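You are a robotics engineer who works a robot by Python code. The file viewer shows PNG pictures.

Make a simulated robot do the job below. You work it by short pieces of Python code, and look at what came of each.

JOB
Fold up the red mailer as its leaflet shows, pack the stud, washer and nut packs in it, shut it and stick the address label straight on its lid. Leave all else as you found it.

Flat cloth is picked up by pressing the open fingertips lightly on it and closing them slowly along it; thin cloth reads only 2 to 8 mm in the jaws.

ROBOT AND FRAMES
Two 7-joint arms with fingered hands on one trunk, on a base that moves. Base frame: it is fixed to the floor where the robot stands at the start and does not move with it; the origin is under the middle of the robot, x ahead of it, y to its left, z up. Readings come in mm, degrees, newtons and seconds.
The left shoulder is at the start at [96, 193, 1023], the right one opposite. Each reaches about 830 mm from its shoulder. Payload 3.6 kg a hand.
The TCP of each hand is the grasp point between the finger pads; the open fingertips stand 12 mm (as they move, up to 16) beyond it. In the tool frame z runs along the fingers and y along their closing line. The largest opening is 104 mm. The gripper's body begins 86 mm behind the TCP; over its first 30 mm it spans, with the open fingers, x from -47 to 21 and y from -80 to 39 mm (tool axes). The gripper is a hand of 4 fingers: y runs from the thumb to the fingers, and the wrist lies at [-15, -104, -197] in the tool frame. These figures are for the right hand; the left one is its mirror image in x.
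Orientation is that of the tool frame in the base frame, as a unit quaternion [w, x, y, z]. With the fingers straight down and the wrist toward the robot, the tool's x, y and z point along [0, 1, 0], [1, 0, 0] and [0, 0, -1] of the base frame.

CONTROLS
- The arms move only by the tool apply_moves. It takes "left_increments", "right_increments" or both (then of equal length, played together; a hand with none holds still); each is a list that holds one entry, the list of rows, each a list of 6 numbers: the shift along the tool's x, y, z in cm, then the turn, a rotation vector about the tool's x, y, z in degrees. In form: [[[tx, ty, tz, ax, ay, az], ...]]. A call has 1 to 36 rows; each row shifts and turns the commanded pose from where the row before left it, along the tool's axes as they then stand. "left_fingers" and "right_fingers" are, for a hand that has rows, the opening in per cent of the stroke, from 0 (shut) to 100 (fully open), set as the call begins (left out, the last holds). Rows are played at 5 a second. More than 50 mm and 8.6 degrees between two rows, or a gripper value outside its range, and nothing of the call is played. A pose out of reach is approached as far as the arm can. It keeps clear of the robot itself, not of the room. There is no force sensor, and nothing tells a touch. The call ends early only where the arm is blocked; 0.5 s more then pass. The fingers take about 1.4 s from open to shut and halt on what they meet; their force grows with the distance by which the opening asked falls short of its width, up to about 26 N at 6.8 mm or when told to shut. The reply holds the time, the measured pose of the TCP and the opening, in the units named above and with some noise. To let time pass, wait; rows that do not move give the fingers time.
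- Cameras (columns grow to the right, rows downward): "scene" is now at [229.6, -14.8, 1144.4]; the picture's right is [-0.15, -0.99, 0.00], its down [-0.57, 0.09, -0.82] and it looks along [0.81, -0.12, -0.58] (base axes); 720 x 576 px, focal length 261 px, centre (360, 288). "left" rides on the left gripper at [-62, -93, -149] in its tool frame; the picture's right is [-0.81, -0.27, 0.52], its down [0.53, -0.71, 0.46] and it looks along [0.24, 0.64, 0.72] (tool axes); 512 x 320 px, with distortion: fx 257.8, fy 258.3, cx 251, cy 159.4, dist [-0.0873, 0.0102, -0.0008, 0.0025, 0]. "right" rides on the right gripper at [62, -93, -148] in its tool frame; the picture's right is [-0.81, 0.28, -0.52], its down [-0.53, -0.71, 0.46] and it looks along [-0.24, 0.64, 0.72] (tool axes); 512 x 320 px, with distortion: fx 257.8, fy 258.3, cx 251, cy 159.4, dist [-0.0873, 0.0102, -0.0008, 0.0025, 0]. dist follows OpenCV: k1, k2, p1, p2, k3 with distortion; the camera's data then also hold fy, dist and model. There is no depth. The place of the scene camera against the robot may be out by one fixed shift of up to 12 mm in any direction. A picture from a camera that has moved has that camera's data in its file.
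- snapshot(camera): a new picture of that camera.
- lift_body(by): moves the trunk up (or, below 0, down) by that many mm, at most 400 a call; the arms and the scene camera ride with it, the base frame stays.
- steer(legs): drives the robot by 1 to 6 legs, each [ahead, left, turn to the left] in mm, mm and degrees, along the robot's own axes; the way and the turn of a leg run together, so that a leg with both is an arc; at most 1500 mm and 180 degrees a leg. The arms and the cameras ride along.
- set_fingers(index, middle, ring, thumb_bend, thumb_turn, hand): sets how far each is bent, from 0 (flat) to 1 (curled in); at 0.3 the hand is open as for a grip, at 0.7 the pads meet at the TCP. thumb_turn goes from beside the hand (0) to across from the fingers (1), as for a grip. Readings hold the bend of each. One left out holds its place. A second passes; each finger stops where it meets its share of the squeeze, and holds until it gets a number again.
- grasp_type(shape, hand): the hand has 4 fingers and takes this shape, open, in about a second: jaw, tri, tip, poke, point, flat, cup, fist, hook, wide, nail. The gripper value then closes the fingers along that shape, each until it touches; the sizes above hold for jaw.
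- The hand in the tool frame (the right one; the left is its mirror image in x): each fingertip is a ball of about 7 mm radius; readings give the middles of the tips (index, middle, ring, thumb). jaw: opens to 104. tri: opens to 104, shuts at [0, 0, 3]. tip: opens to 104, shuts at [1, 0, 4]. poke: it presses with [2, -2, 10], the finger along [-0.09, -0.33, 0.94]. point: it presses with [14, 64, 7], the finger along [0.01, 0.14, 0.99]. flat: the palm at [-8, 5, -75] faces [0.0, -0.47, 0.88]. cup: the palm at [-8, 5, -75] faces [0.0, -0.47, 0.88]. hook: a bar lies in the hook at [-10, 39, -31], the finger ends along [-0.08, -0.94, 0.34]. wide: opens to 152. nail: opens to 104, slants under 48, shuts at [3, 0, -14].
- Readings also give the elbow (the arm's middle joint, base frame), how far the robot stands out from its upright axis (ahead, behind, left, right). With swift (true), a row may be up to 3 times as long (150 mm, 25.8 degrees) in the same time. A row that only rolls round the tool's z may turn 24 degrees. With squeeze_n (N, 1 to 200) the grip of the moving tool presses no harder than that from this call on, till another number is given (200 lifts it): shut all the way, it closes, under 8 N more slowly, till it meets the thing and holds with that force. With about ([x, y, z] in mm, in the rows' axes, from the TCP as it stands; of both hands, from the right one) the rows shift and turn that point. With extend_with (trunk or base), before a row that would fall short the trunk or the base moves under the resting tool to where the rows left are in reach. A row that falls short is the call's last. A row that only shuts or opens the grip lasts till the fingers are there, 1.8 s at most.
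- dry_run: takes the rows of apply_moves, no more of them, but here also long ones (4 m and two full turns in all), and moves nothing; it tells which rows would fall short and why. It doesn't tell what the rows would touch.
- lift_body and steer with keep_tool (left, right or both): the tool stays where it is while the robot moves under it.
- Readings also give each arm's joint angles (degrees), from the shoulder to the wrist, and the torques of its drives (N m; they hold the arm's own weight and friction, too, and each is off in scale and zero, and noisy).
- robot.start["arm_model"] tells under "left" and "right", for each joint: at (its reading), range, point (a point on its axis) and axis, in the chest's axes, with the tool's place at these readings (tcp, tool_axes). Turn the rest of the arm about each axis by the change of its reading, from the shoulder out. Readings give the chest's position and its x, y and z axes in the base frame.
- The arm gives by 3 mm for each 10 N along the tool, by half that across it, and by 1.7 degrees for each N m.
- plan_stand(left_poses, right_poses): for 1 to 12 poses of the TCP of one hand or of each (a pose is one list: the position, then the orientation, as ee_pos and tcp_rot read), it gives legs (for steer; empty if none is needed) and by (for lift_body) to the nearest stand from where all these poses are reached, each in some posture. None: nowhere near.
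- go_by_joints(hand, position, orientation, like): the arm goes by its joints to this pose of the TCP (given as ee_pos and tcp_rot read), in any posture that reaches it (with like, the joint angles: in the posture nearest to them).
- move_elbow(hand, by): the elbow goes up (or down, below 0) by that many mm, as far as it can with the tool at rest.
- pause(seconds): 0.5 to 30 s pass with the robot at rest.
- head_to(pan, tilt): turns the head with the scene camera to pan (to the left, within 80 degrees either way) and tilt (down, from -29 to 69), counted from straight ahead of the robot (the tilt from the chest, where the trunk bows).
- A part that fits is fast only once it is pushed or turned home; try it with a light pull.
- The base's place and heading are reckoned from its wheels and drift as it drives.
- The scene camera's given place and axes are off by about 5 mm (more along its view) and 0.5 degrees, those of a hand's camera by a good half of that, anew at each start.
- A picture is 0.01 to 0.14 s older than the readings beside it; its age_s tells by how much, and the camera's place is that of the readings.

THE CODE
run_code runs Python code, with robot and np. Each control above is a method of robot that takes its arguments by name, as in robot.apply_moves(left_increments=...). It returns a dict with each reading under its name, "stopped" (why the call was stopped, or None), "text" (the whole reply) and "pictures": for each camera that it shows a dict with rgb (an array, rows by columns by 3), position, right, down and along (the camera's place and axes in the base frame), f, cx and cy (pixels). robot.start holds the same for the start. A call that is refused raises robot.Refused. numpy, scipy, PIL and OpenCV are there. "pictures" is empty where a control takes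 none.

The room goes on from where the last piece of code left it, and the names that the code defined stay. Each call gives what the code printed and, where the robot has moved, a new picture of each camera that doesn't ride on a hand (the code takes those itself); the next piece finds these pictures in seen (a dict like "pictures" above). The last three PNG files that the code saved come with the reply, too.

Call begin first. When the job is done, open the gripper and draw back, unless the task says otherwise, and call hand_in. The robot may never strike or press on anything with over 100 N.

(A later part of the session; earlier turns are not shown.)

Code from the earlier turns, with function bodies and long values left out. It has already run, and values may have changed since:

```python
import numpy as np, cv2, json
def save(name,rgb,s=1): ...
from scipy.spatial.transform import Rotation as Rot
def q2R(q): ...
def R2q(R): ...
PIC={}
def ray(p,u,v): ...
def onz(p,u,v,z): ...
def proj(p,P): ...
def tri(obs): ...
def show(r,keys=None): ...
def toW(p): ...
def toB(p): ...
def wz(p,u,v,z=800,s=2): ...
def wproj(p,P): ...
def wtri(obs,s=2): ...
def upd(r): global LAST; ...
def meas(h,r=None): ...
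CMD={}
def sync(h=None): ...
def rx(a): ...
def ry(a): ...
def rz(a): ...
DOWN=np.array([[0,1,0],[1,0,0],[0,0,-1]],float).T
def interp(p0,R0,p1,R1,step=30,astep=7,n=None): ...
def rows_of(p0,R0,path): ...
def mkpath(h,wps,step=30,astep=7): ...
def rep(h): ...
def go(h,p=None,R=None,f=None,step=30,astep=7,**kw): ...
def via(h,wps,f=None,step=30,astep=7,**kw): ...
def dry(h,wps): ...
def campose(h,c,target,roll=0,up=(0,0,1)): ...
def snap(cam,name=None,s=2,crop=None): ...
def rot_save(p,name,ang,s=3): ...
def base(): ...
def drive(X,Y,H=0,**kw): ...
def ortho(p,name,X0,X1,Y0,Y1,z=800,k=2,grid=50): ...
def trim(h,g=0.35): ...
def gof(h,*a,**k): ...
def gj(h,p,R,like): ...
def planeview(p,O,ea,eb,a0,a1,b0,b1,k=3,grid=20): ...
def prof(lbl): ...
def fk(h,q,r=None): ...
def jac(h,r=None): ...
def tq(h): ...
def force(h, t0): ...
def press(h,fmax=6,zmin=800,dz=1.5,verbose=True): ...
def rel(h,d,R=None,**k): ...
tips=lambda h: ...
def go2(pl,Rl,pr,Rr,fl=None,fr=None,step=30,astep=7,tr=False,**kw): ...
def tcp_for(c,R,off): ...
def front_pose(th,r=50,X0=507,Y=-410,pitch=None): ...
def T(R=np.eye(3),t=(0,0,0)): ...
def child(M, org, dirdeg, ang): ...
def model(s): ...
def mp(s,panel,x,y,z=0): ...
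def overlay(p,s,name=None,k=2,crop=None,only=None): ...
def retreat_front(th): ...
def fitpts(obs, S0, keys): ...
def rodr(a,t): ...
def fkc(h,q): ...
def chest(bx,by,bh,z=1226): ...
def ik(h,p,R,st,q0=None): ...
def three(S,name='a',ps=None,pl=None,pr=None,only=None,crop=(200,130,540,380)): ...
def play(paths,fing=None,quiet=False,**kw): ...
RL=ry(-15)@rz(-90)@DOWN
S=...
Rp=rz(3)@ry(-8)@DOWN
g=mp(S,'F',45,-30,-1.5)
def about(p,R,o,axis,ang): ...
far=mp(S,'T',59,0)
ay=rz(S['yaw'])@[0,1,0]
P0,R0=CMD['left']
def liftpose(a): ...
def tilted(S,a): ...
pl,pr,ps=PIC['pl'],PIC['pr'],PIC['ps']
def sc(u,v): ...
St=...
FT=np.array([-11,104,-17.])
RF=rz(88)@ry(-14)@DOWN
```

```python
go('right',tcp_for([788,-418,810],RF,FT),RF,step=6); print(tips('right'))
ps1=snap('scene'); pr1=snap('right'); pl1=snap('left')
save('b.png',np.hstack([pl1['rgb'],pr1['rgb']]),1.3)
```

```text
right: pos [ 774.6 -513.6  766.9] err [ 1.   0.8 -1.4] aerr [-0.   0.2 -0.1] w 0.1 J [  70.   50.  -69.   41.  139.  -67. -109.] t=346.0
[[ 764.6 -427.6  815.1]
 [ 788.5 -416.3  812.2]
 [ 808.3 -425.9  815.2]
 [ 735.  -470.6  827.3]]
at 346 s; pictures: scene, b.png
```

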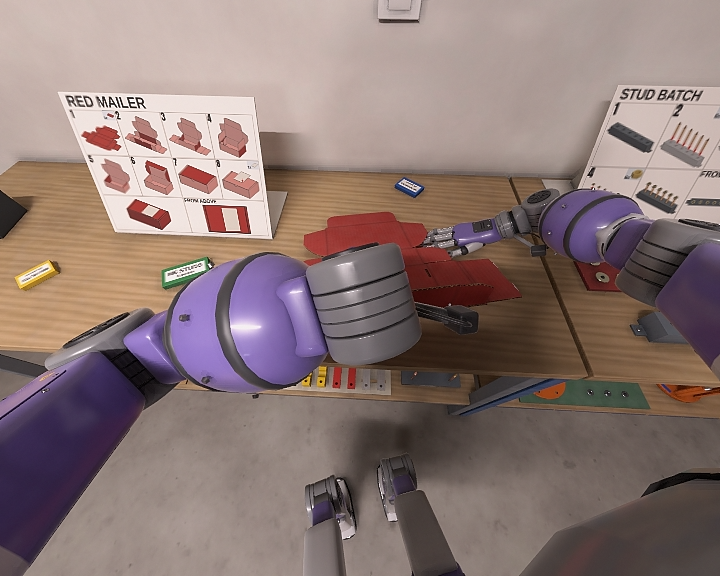

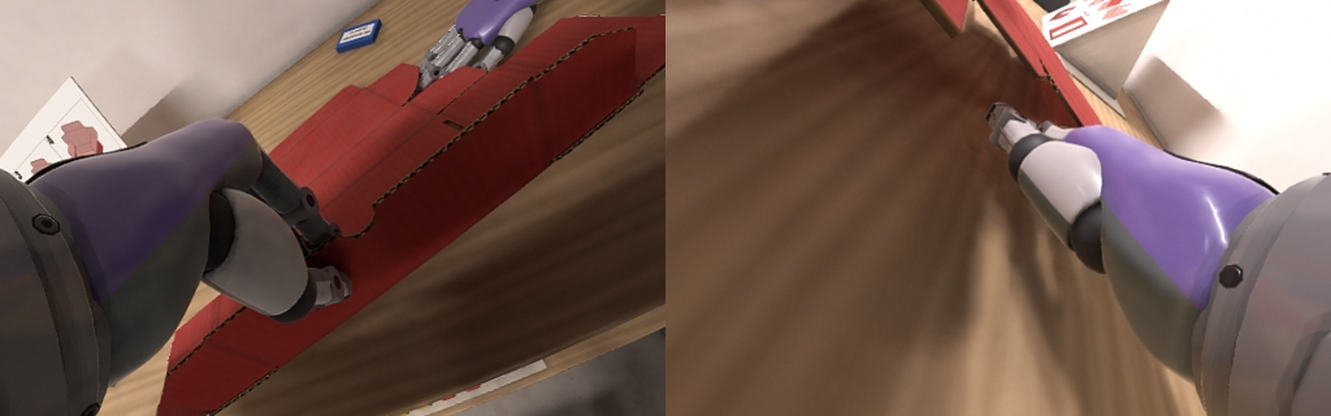

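```python
path=[]
for a in np.linspace(15,0,14):
    p,R=liftpose(a); path.append((p+[0,0,1.0*(1-a/15)],rz(-5*(1-a/15))@R))
play({'left':path})
print(LAST['right_fingertips'])
go('left',f=40); rel('left',[0,0,55]); 
gof('left',[560,-270,925],rz(-45)@ry(-8)@DOWN,f=60); gof('left',[580,-290,900],RL)
three(S)
```

```text
left: pos [ 505.7 -311.7  849.5] err [-0.1 -1.2  0.8] aerr [ 0.   0.2 -0.1] w 0.0 J [ 67.  18. -97. 129.  -3. -97.  81.] t=349.2
[[12.0, 95.1, -24.5], [-11.4, 106.2, -18.7], [-33.0, 98.6, -23.9], [40.1, 55.4, -46.9]]
left: pos [ 505.7 -311.7  849.4] err [-0.1 -1.2  0.7] aerr [ 0.   0.2 -0.1] w 43.0 J [ 67.  18. -97. 129.  -3. -97.  81.] t=351.1
left: pos [ 507.1 -312.2  903.3] err [ 1.3 -1.7 -0.4] aerr [-0.1  0.3 -0.2] w 42.1 J [  70.   16.  -91.  135.    3. -105.   78.] t=352.0
left: pos [ 560.8 -271.8  925.8] err [ 0.8 -1.8  0.8] aerr [-0.2  0.3 -0.1] w 62.9 J [ 89.  37. -88. 127.  44. -52.  34.] t=353.9
left: pos [ 581.6 -290.   901.9] err [ 1.6 -0.   1.9] aerr [ 0.1  0.  -0.1] w 62.9 J [ 104.   27. -103.  112.   78.  -38.  -28.] t=355.9
at 356 s; pictures: scene, a_lr.png, a_s.png
```

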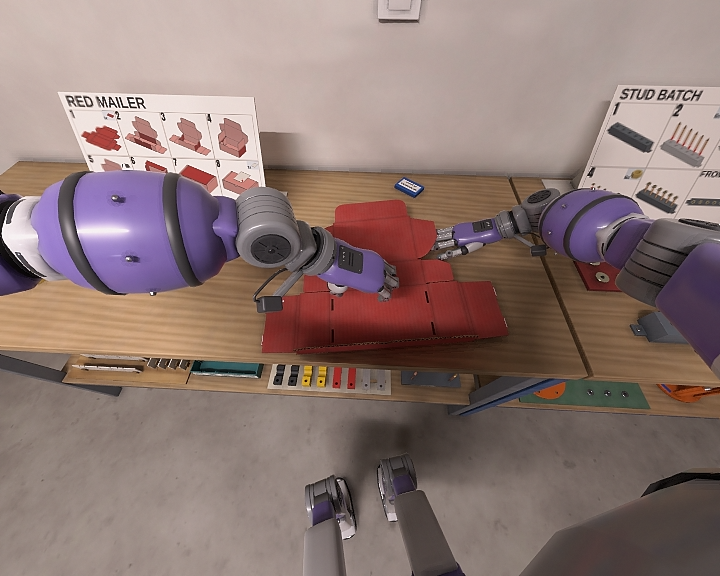

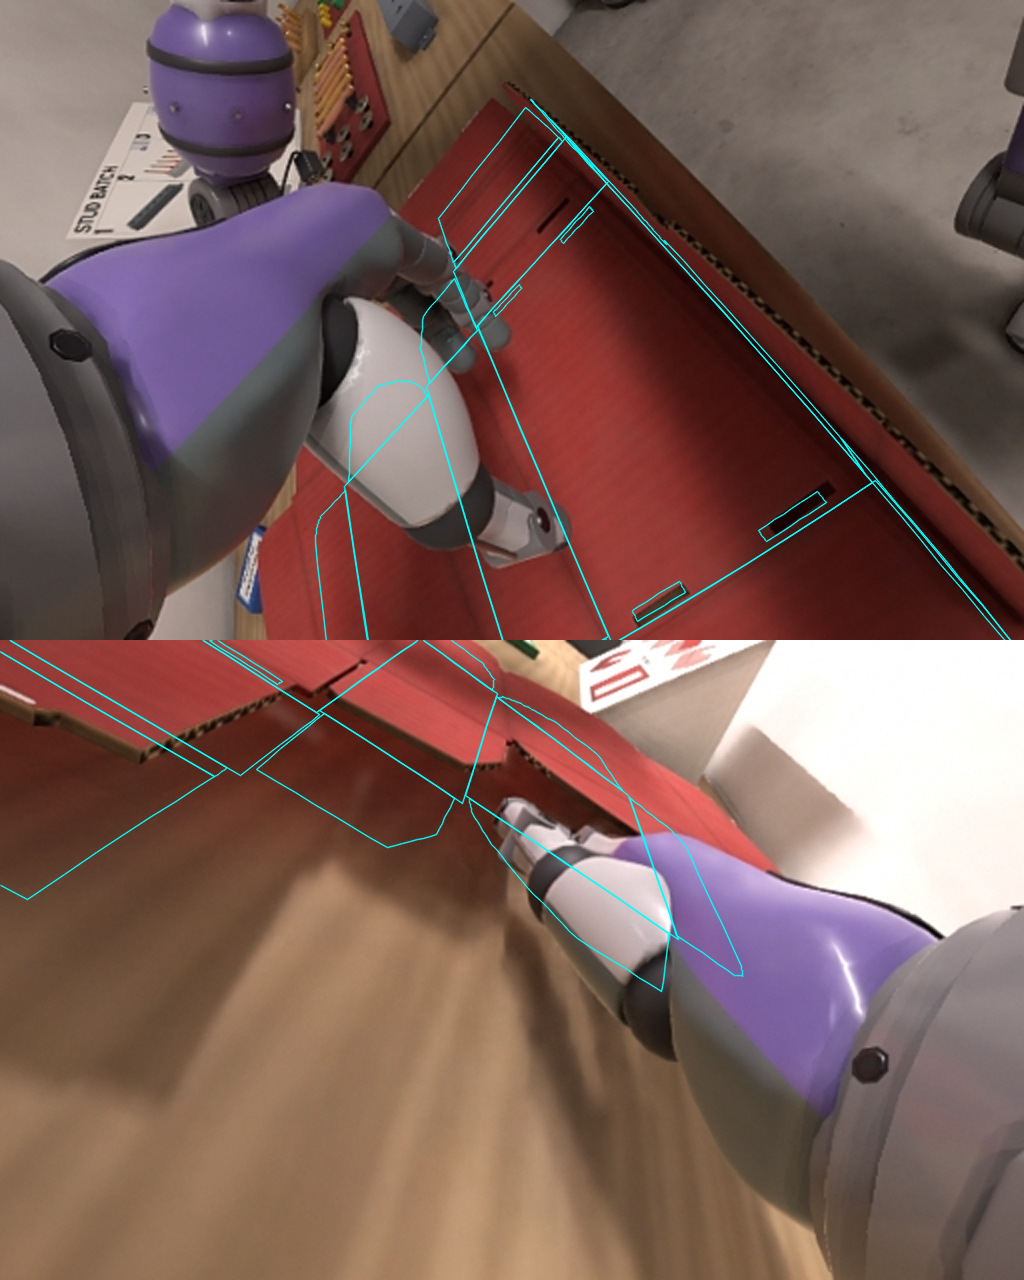

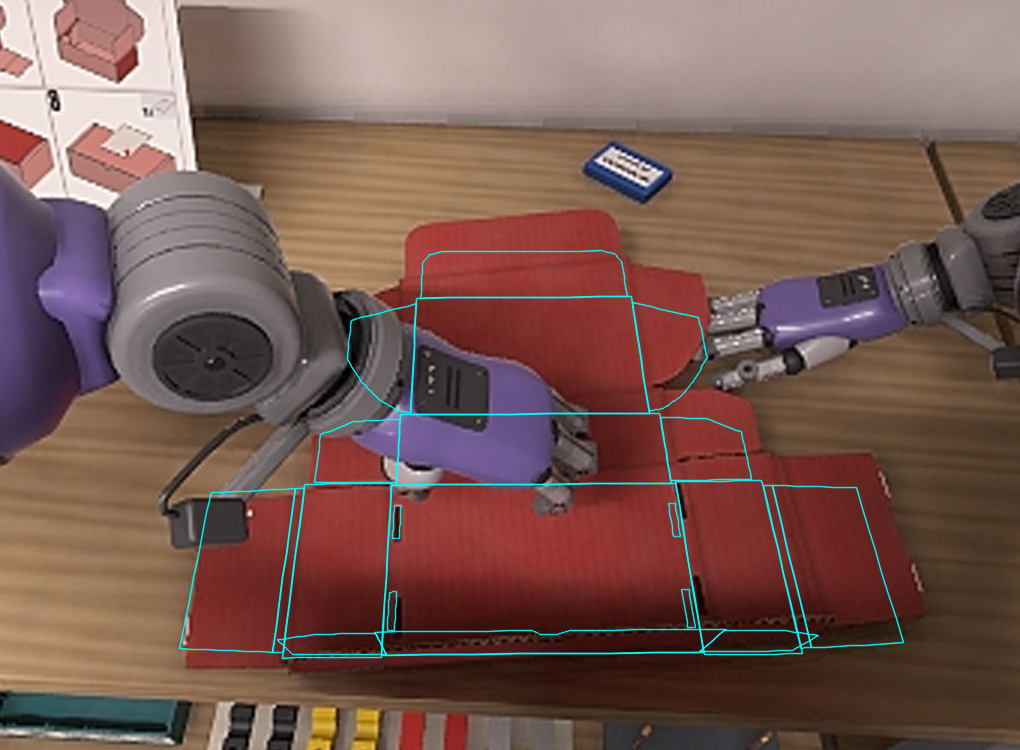

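```python
RL=rz(6)@ry(-15)@rz(-90)@DOWN
gof('left',[575,-300,845],RL,step=15); go('left',[575,-300,820],step=5); press('left',18,800)
print(LAST['right_fingertips'])
S=dict(x=583,y=-338,yaw=7,F=82,B=10)
three(S)
```

```text
left: pos [ 574.  -302.7  845.1] err [-1.  -2.7  0.1] aerr [ 0.3 -0.1  0.1] w 62.9 J [  96.   25. -104.  110.   60.  -37.  -13.] t=357.1
left: pos [ 575.4 -301.8  821.4] err [ 0.4 -1.8  1.4] aerr [-0.3 -0.1 -0.1] w 63.2 J [  93.   24. -105.  107.   58.  -34.  -15.] t=358.8
left press [(818.5, 820.8, -0.5), (817.0, 820.5, -1.3), (815.5, 818.7, -0.8), (814.0, 817.6, -3.8), (812.5, 816.4, -4.7), (811.0, 815.8, -6.8), (809.5, 815.7, -12.9), (808.0, 815.5, -12.8), (806.5, 815.6, -15.0), (805.0, 815.8, -20.1)] [[-6.2, 37.6, 5.5], [11.1, 38.3, 4.3], [27.7, 39.0, 0.0], [0.5, -39.5, 3.1]]
[[12.5, 95.2, -22.9], [-11.3, 104.2, -16.2], [-33.0, 98.6, -23.9], [40.1, 55.4, -46.9]]
at 365 s; pictures: scene, a_lr.png, a_s.png
```

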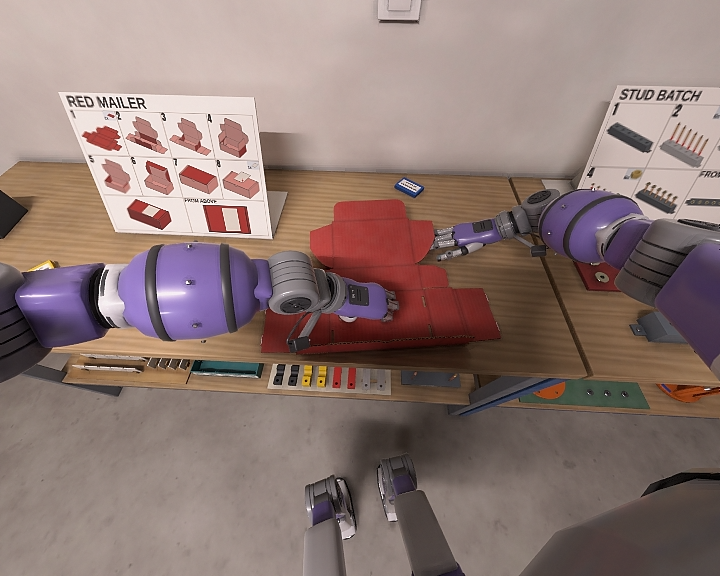

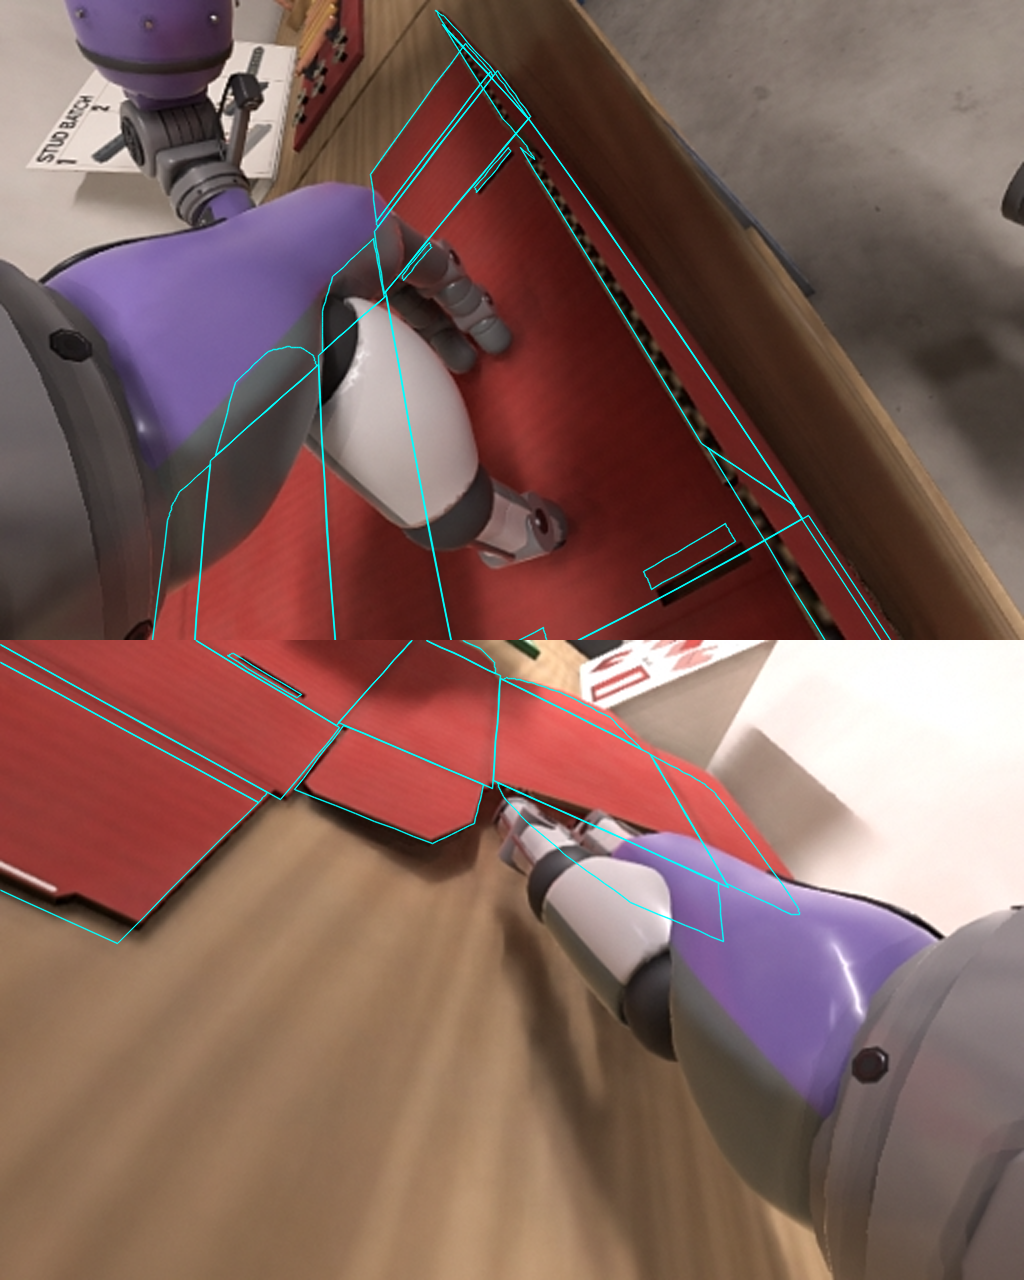

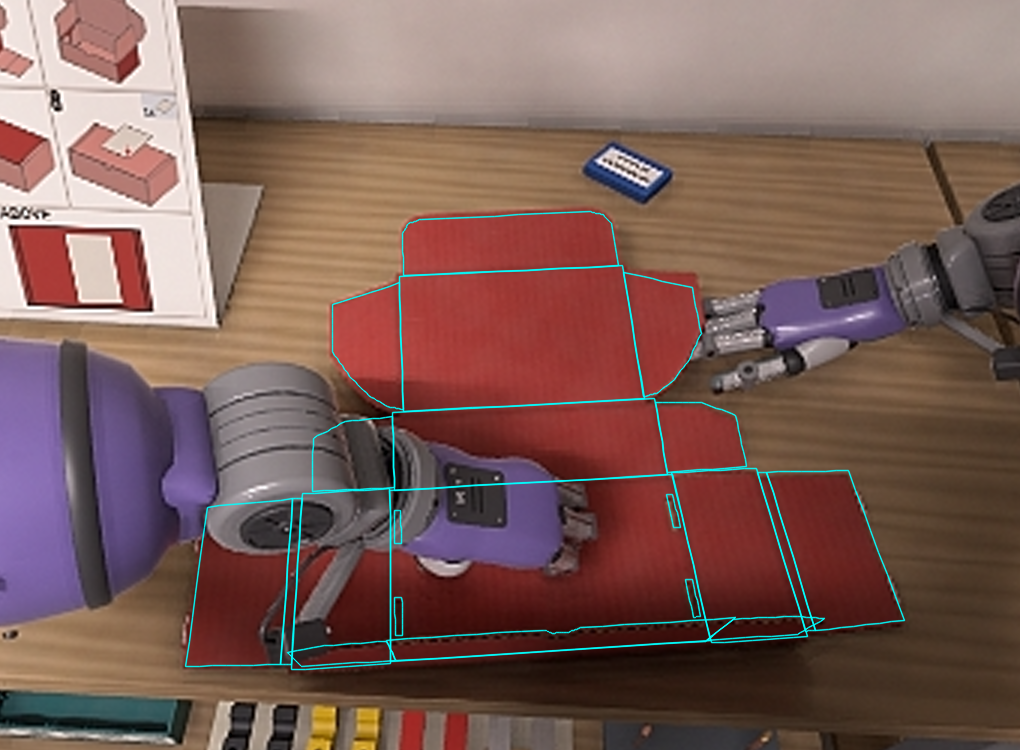

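```python
S.update(x=582,y=-334,yaw=7)
def bx(S,v): return np.array([S['x'],S['y'],802.5])+rz(S['yaw'])@np.array(v,float)
IT=np.array([12,95,-23.])
def back_pose(th,r=110,y=-112,yaw=88,tilt=14,off=11):
    t=np.radians(th); c=bx(S,[66.5+r*np.cos(t)+off*np.sin(t),y,r*np.sin(t)-off*np.cos(t)])
    R=rz(yaw)@ry(-tilt)@DOWN
    return tcp_for(c,R,IT),R
print(back_pose(12,104,-116)[0],CMD['right'][0])
t0=tq('right'); tl=tq('left')
play({'right':[back_pose(a,np.interp(a,[14,50],[104,118]),np.interp(a,[14,50],[-115,-105]),yaw=np.interp(a,[14,50],[88,92]),tilt=np.interp(a,[14,50],[14,20])) for a in np.linspace(14,50,13)]})
print(force('right',t0),force('left',tl),meas('left')[0],LAST['right_fingertips'])
S['B']=48
three(S,crop=(240,130,540,380))
```

```text
[ 774.4 -515.3  768.1] [ 773.6 -514.4  768.3]
right: pos [ 759.1 -500.   830.1] err [-0.1  0.8 -1.6] aerr [-0.4  0.1  0. ] w 96.0 J [  70.   58.  -65.   55.  141.  -69. -104.] t=368.6
[-1.9 -1.2  2.1] [1.5 3.3 2.1] [ 574.9 -303.2  814.8] [[12.0, 96.4, -27.6], [-11.3, 104.2, -16.2], [-33.0, 98.6, -23.9], [40.1, 55.4, -46.9]]
at 369 s; pictures: scene, a_lr.png, a_s.png
```

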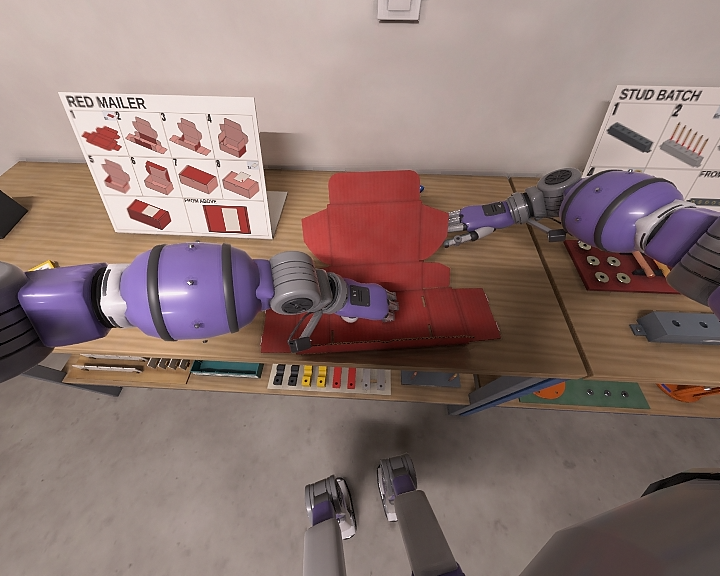

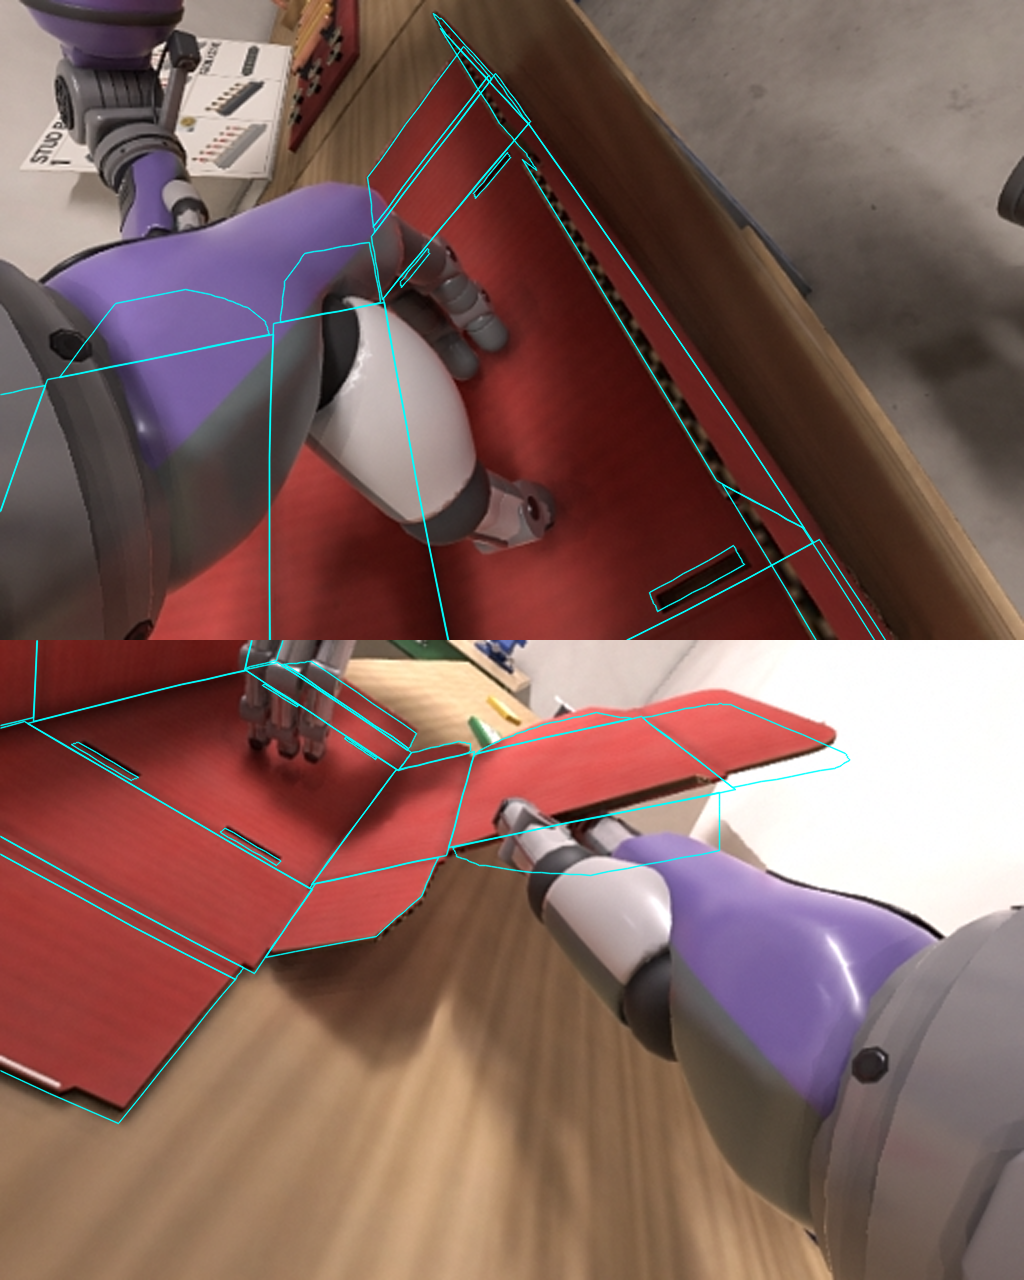

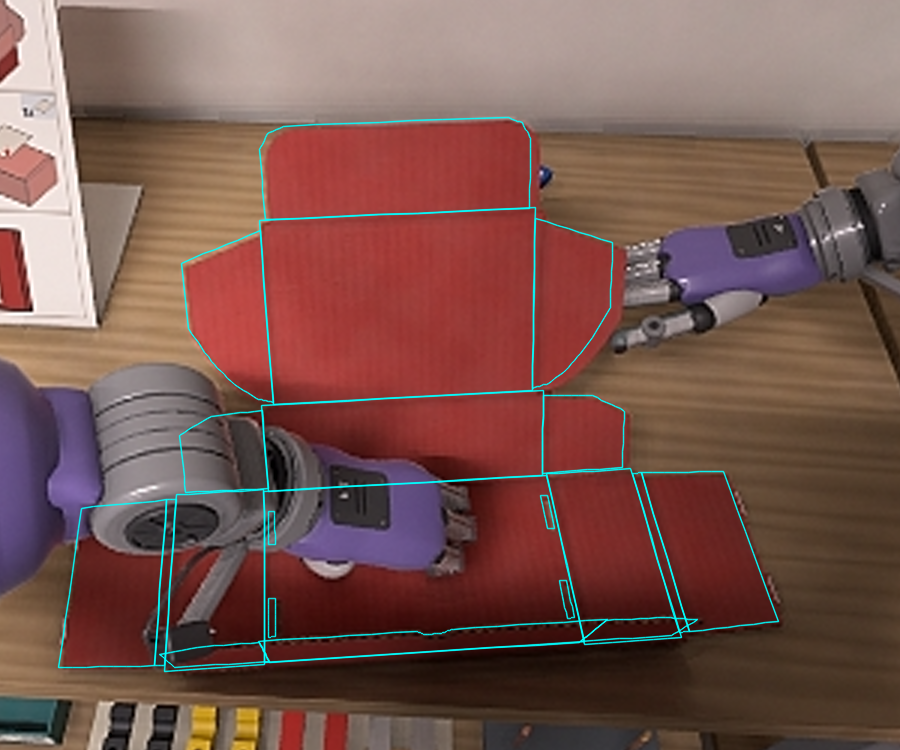

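```python
play({'right':[back_pose(a,118,-107,yaw=92,tilt=20) for a in np.linspace(53,66,5)]})
upd(robot.set_fingers(thumb_bend=0.8,thumb_turn=0.9,hand='right')); upd(robot.pause(seconds=0.5)); print(LAST['right_fingertips'])
P=[back_pose(a,118,np.interp(a,[68,85],[-105,-85]),yaw=np.interp(a,[68,100],[92,90]),tilt=20) for a in np.linspace(68,100,11)]
print(dry('right',P+[back_pose(a,118,-80,yaw=80,tilt=14) for a in (120,138)]))
play({'right':P})
print(force('right',t0),force('left',tl),meas('left')[0],LAST['right_fingertips'])
S['B']=98
three(S,crop=(240,130,540,380))
```

```text
right: pos [ 734.6 -506.4  852.2] err [ 1.1 -0.5  0.5] aerr [-0.4  0.1 -0.2] w 0.1 J [  68.   66.  -66.   68.  144.  -64. -102.] t=370.0
[[11.5, 97.0, -26.5], [-11.3, 104.2, -16.2], [-33.0, 98.6, -23.9], [59.8, 14.9, -24.9]]
every row is in reach
right fingertips at the last pose, as now bent (base frame): [[707.0, -78.0, 892.0], [726.0, -62.0, 884.0], [749.0, -62.0, 890.0], [688.0, -169.0, 871.0]]
right: pos [ 660.3 -491.8  866.4] err [-0.5  1.  -0.1] aerr [ 0.1  0.1 -0.1] w 81.5 J [  59.   80.  -65.   94.  148.  -48. -101.] t=374.6
[-5.3 -6.3  0.6] [0.8 5.  3.4] [ 574.7 -303.5  814.7] [[12.1, 98.2, -26.5], [-11.3, 104.2, -16.2], [-33.0, 98.6, -23.9], [59.8, 14.9, -24.9]]
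at 375 s; pictures: scene, a_lr.png, a_s.png
```

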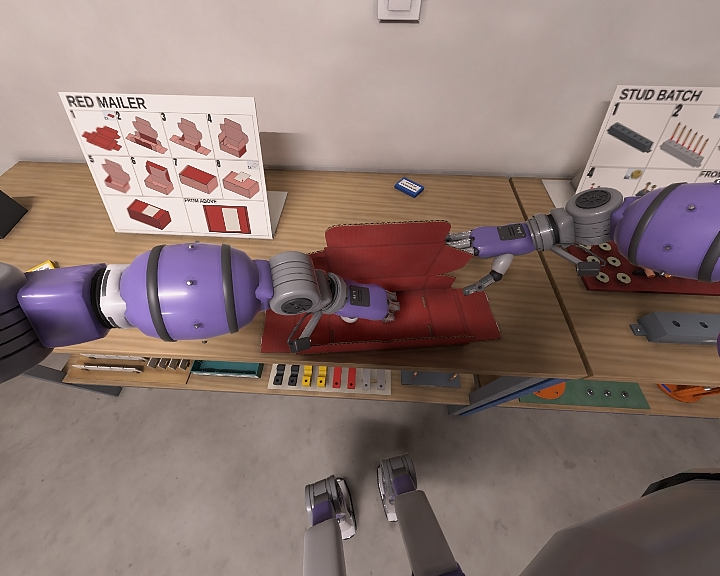

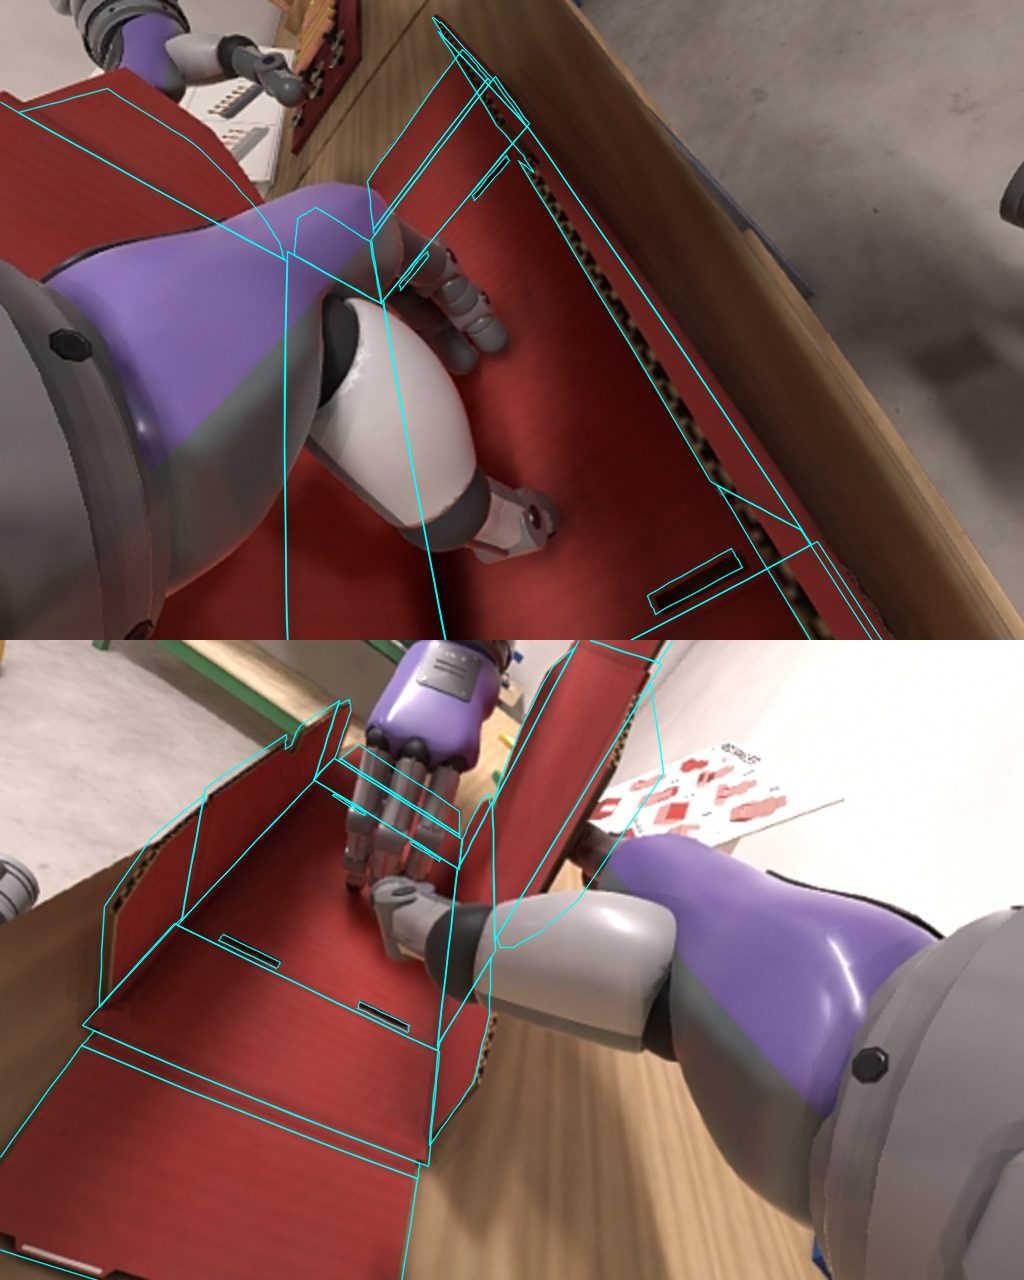

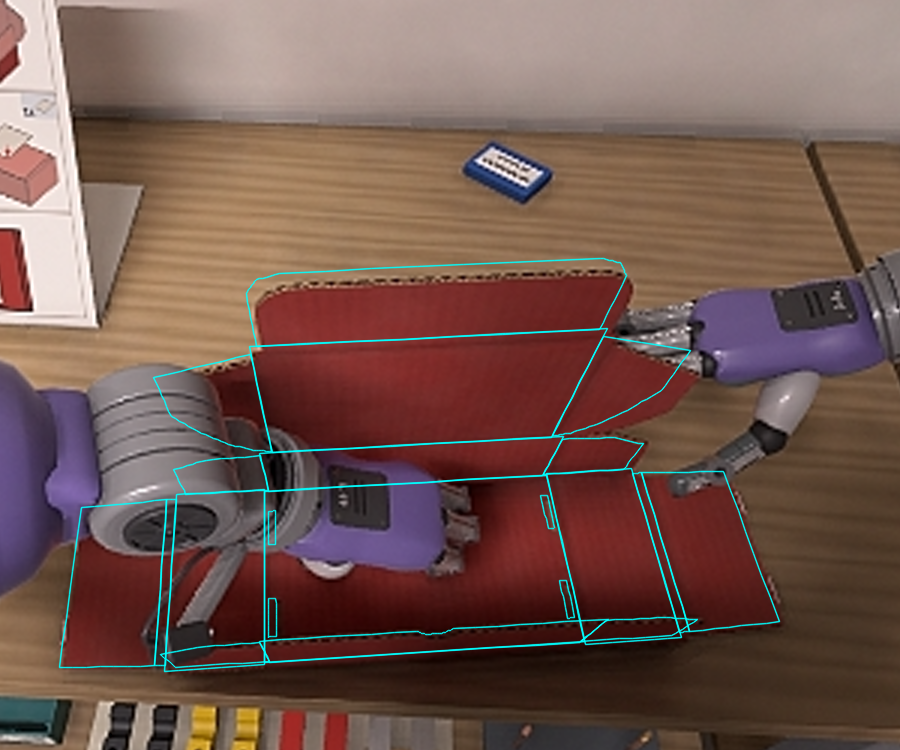

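```python
print(LAST['right_bend'])
play({'right':[back_pose(a,118,-85,yaw=90,tilt=20) for a in np.linspace(96,58,9)]})
upd(robot.set_fingers(thumb_bend=0.9,thumb_turn=1.0,hand='right')); upd(robot.pause(seconds=0.5)); print(LAST['right_fingertips'],LAST['right_bend'])
rel('left',[0,0,25],step=10)
RH=rz(7)@rx(-15)@rz(-90)@DOWN
gof('left',bx(S,[0,120,70]),RL,f=0)
gof('left',bx(S,[25,208,45]),RH); gof('left',bx(S,[25,208,18]),RH); press('left',18,800)
S['B']=62
three(S,crop=(240,130,540,380))
```

```text
[0.0, 0.0, 0.0, 0.81, 0.32]
right: pos [ 741.9 -483.4  843.1] err [ 0.2 -0.4  0.5] aerr [ 0.1 -0.   0.1] w 80.6 J [  68.   63.  -66.   68.  142.  -60. -100.] t=377.6
[[13.9, 97.3, -27.2], [-11.7, 103.5, -15.7], [-33.0, 98.6, -23.9], [46.0, 28.1, -29.3]] [0.0, 0.01, 0.0, 0.97, 0.31]
left: pos [ 575.8 -298.3  828. ] err [ 0.8  1.7 -2. ] aerr [-0.2 -0.   0.1] w 60.9 J [  95.   25. -106.  108.   59.  -35.  -14.] t=380.1
left: pos [ 566.4 -214.6  871.7] err [-1.   0.3 -0.8] aerr [-0.1 -0.1  0.1] w 27.8 J [ 103.   40. -107.  116.   76.  -33.  -30.] t=381.5
left: pos [ 581.6 -123.4  849.1] err [0.1 1.1 1.6] aerr [-0.1 -0.2 -0.2] w 0.0 J [ 89.  46. -92.  87. 130. -52. -86.] t=382.9
left: pos [ 579.3 -124.1  820.9] err [-2.2  0.4  0.4] aerr [-0.  -0.   0.1] w 0.0 J [ 86.  44. -93.  83. 131. -50. -90.] t=383.7
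left press [(819.1, 819.5, -1.9), (817.6, 819.2, -1.2), (816.1, 816.0, -0.3), (814.6, 815.7, -1.1), (813.1, 815.2, -3.5), (811.6, 814.4, -7.7), (810.1, 814.2, -8.0), (808.6, 814.8, -11.7), (807.1, 814.5, -13.9), (805.6, 815.0, -18.4)] [[-6.5, 3.4, 5.0], [9.5, 1.7, 3.4], [28.0, 3.9, -0.1], [-0.3, -1.3, 1.5]]
at 390 s; pictures: scene, a_lr.png, a_s.png
```

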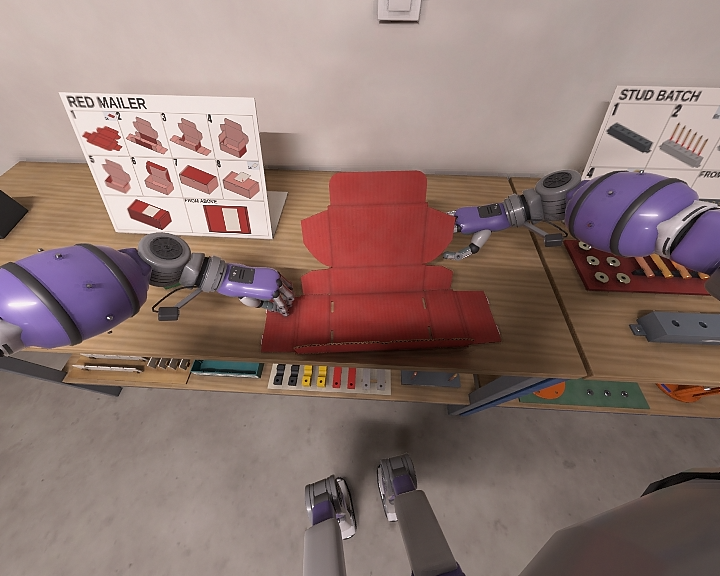

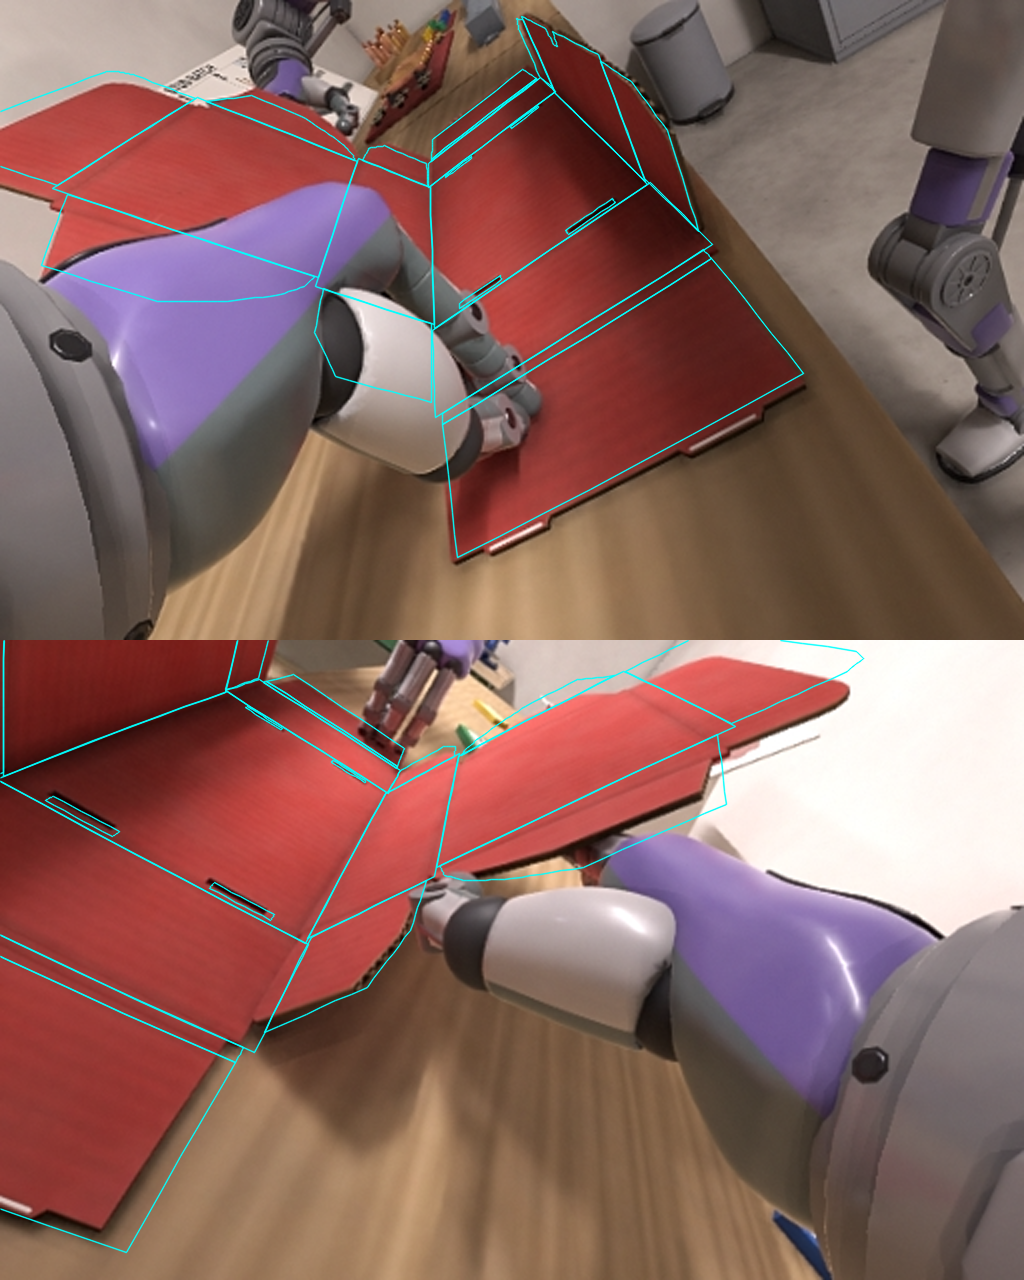

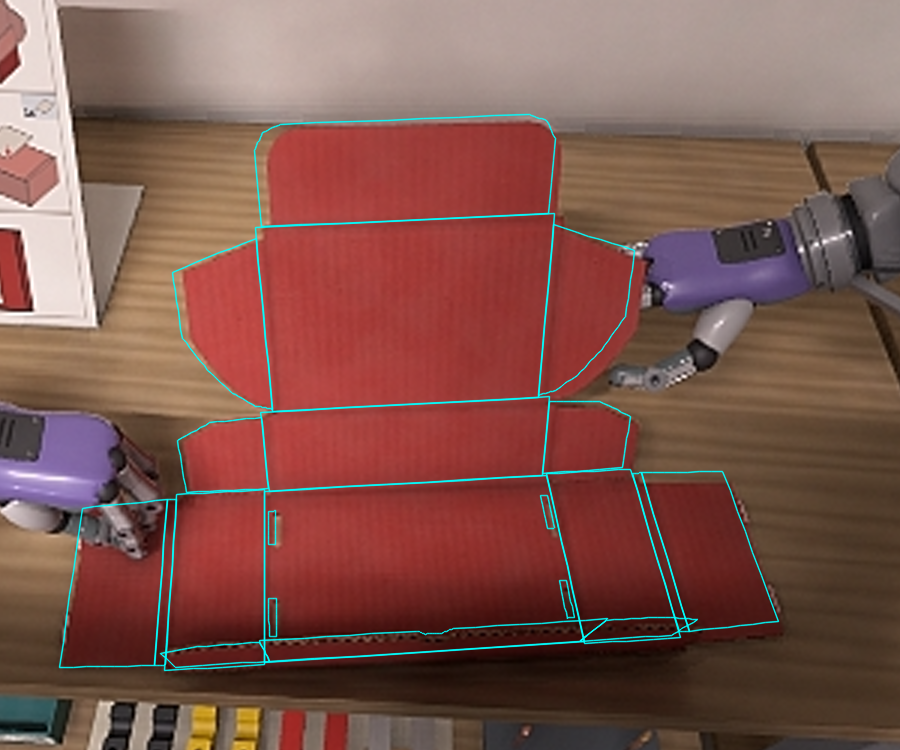

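```python
S.update(x=580,y=-335,yaw=6.2)
rel('right',[6,0,0],quiet=True)
upd(robot.grasp_type(shape='wide',hand='right')); upd(robot.set_fingers(index=0.03,middle=0.06,ring=0.03,thumb_bend=0.4,hand='right')); upd(robot.pause(seconds=0.5)); print(LAST['right_fingertips'],LAST['right_bend'])
IT=np.array(LAST['right_fingertips'][0])
P=[back_pose(a,112,np.interp(a,[60,90],[-88,-75]),yaw=np.interp(a,[60,100,138],[92,92,82]),tilt=np.interp(a,[60,100,138],[20,20,15])) for a in np.linspace(60,138,27)]
print(dry('right',P))
```

```text
[[11.6, 93.4, -21.1], [-11.4, 95.2, -9.9], [-31.9, 93.9, -21.2], [-16.0, -52.8, 0.6]] [0.03, 0.08, 0.03, 0.32, 1.0]
every row is in reach
right fingertips at the last pose, as now bent (base frame): [[707.0, -75.0, 885.0], [725.0, -62.0, 875.0], [747.0, -59.0, 885.0], [781.0, -192.0, 826.0]]
at 393 s; pictures: scene
```

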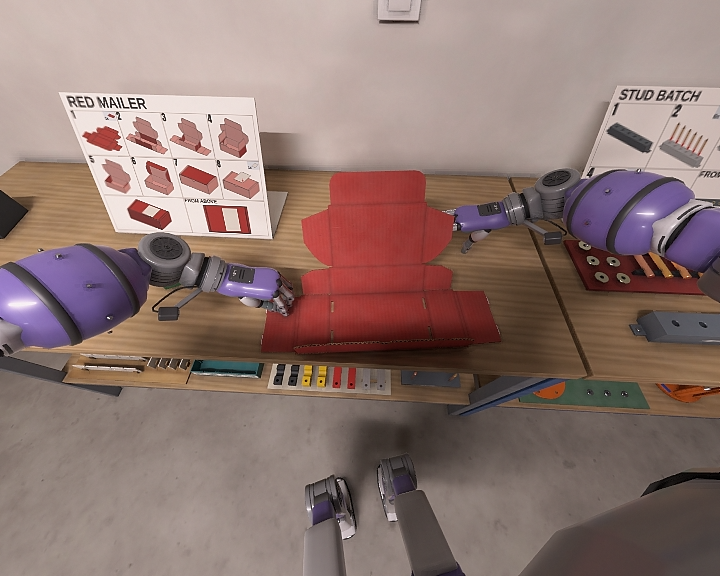

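```python
play({'right':P[:20]}); play({'right':P[20:]})
S['B']=133; S['lid']=10
three(S,crop=(240,180,540,400))
```

```text
right: pos [ 623.  -488.3  858.8] err [1.5 1.5 0.1] aerr [ 0.1  0.2 -0.3] w 127.7 J [  53.   85.  -65.  104.  149.  -38. -101.] t=397.5
right: pos [ 578.4 -496.   842.5] err [-0.1  0.1  1.4] aerr [ 0.4  0.2 -0.4] w 136.8 J [  47.   91.  -69.  114.  156.  -24. -108.] t=399.5
at 400 s; pictures: scene, a_lr.png, a_s.png
```

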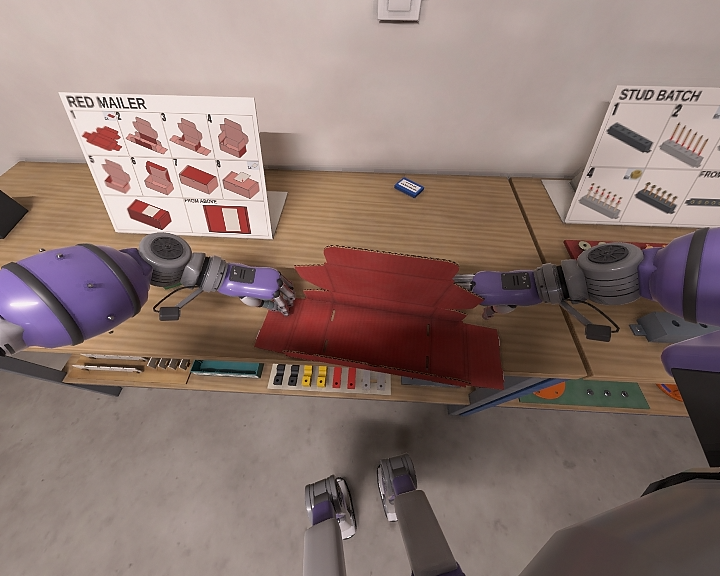

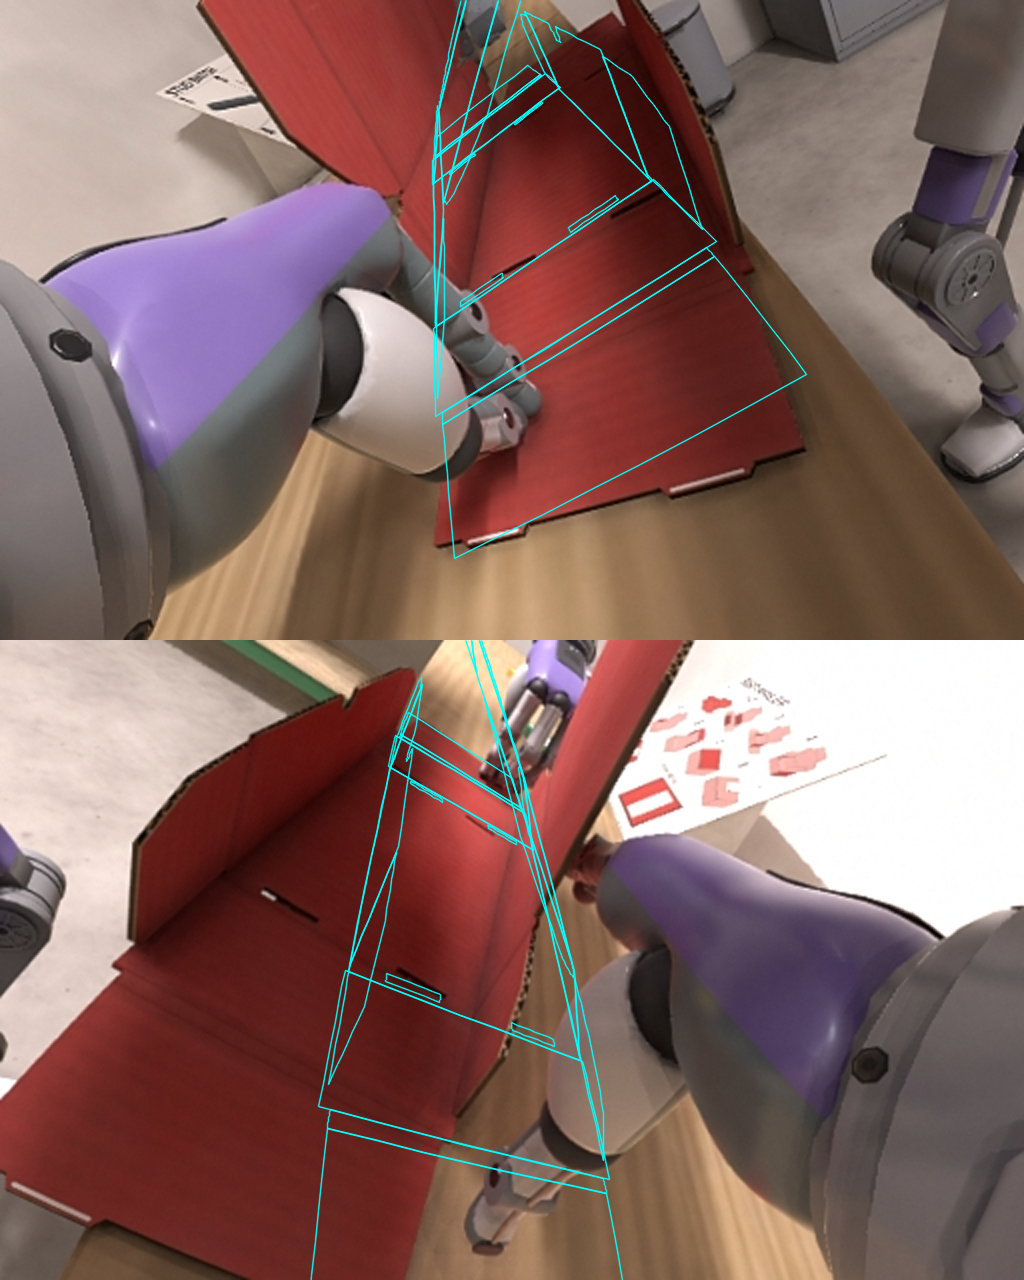

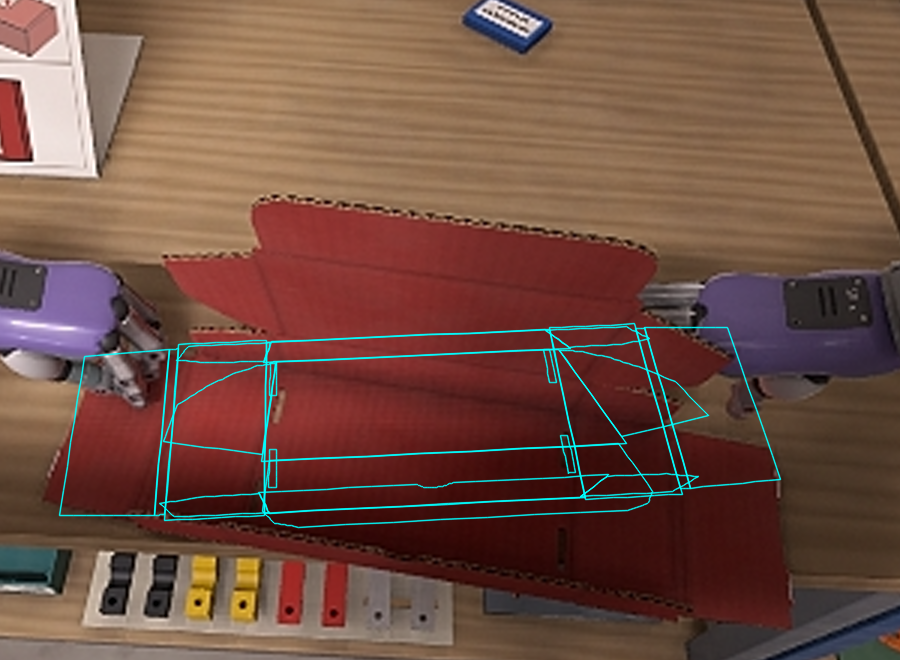

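```python
p0,R0=CMD['right']
go('right',p0+[60,0,25],step=8); rel('right',[10,-110,20])
upd(robot.head_to(pan=-18,tilt=62))
S=dict(x=535,y=-330,yaw=-7,F=82,B=68,lid=0)
three(S,crop=(220,130,540,400))
```

```text
right: pos [ 640.2 -497.4  864.4] err [ 1.7 -1.3 -1.7] aerr [ 0.3  0.2 -0.3] w 136.8 J [ 52.  86. -63. 105. 144. -34. -92.] t=402.1
right: pos [ 649.3 -606.5  884.4] err [ 0.8 -0.4 -1.7] aerr [ 0.3 -0.1 -0.2] w 133.4 J [  49.   94.  -63.   92.  161.  -51. -111.] t=403.6
at 405 s; pictures: scene, a_lr.png, a_s.png
```

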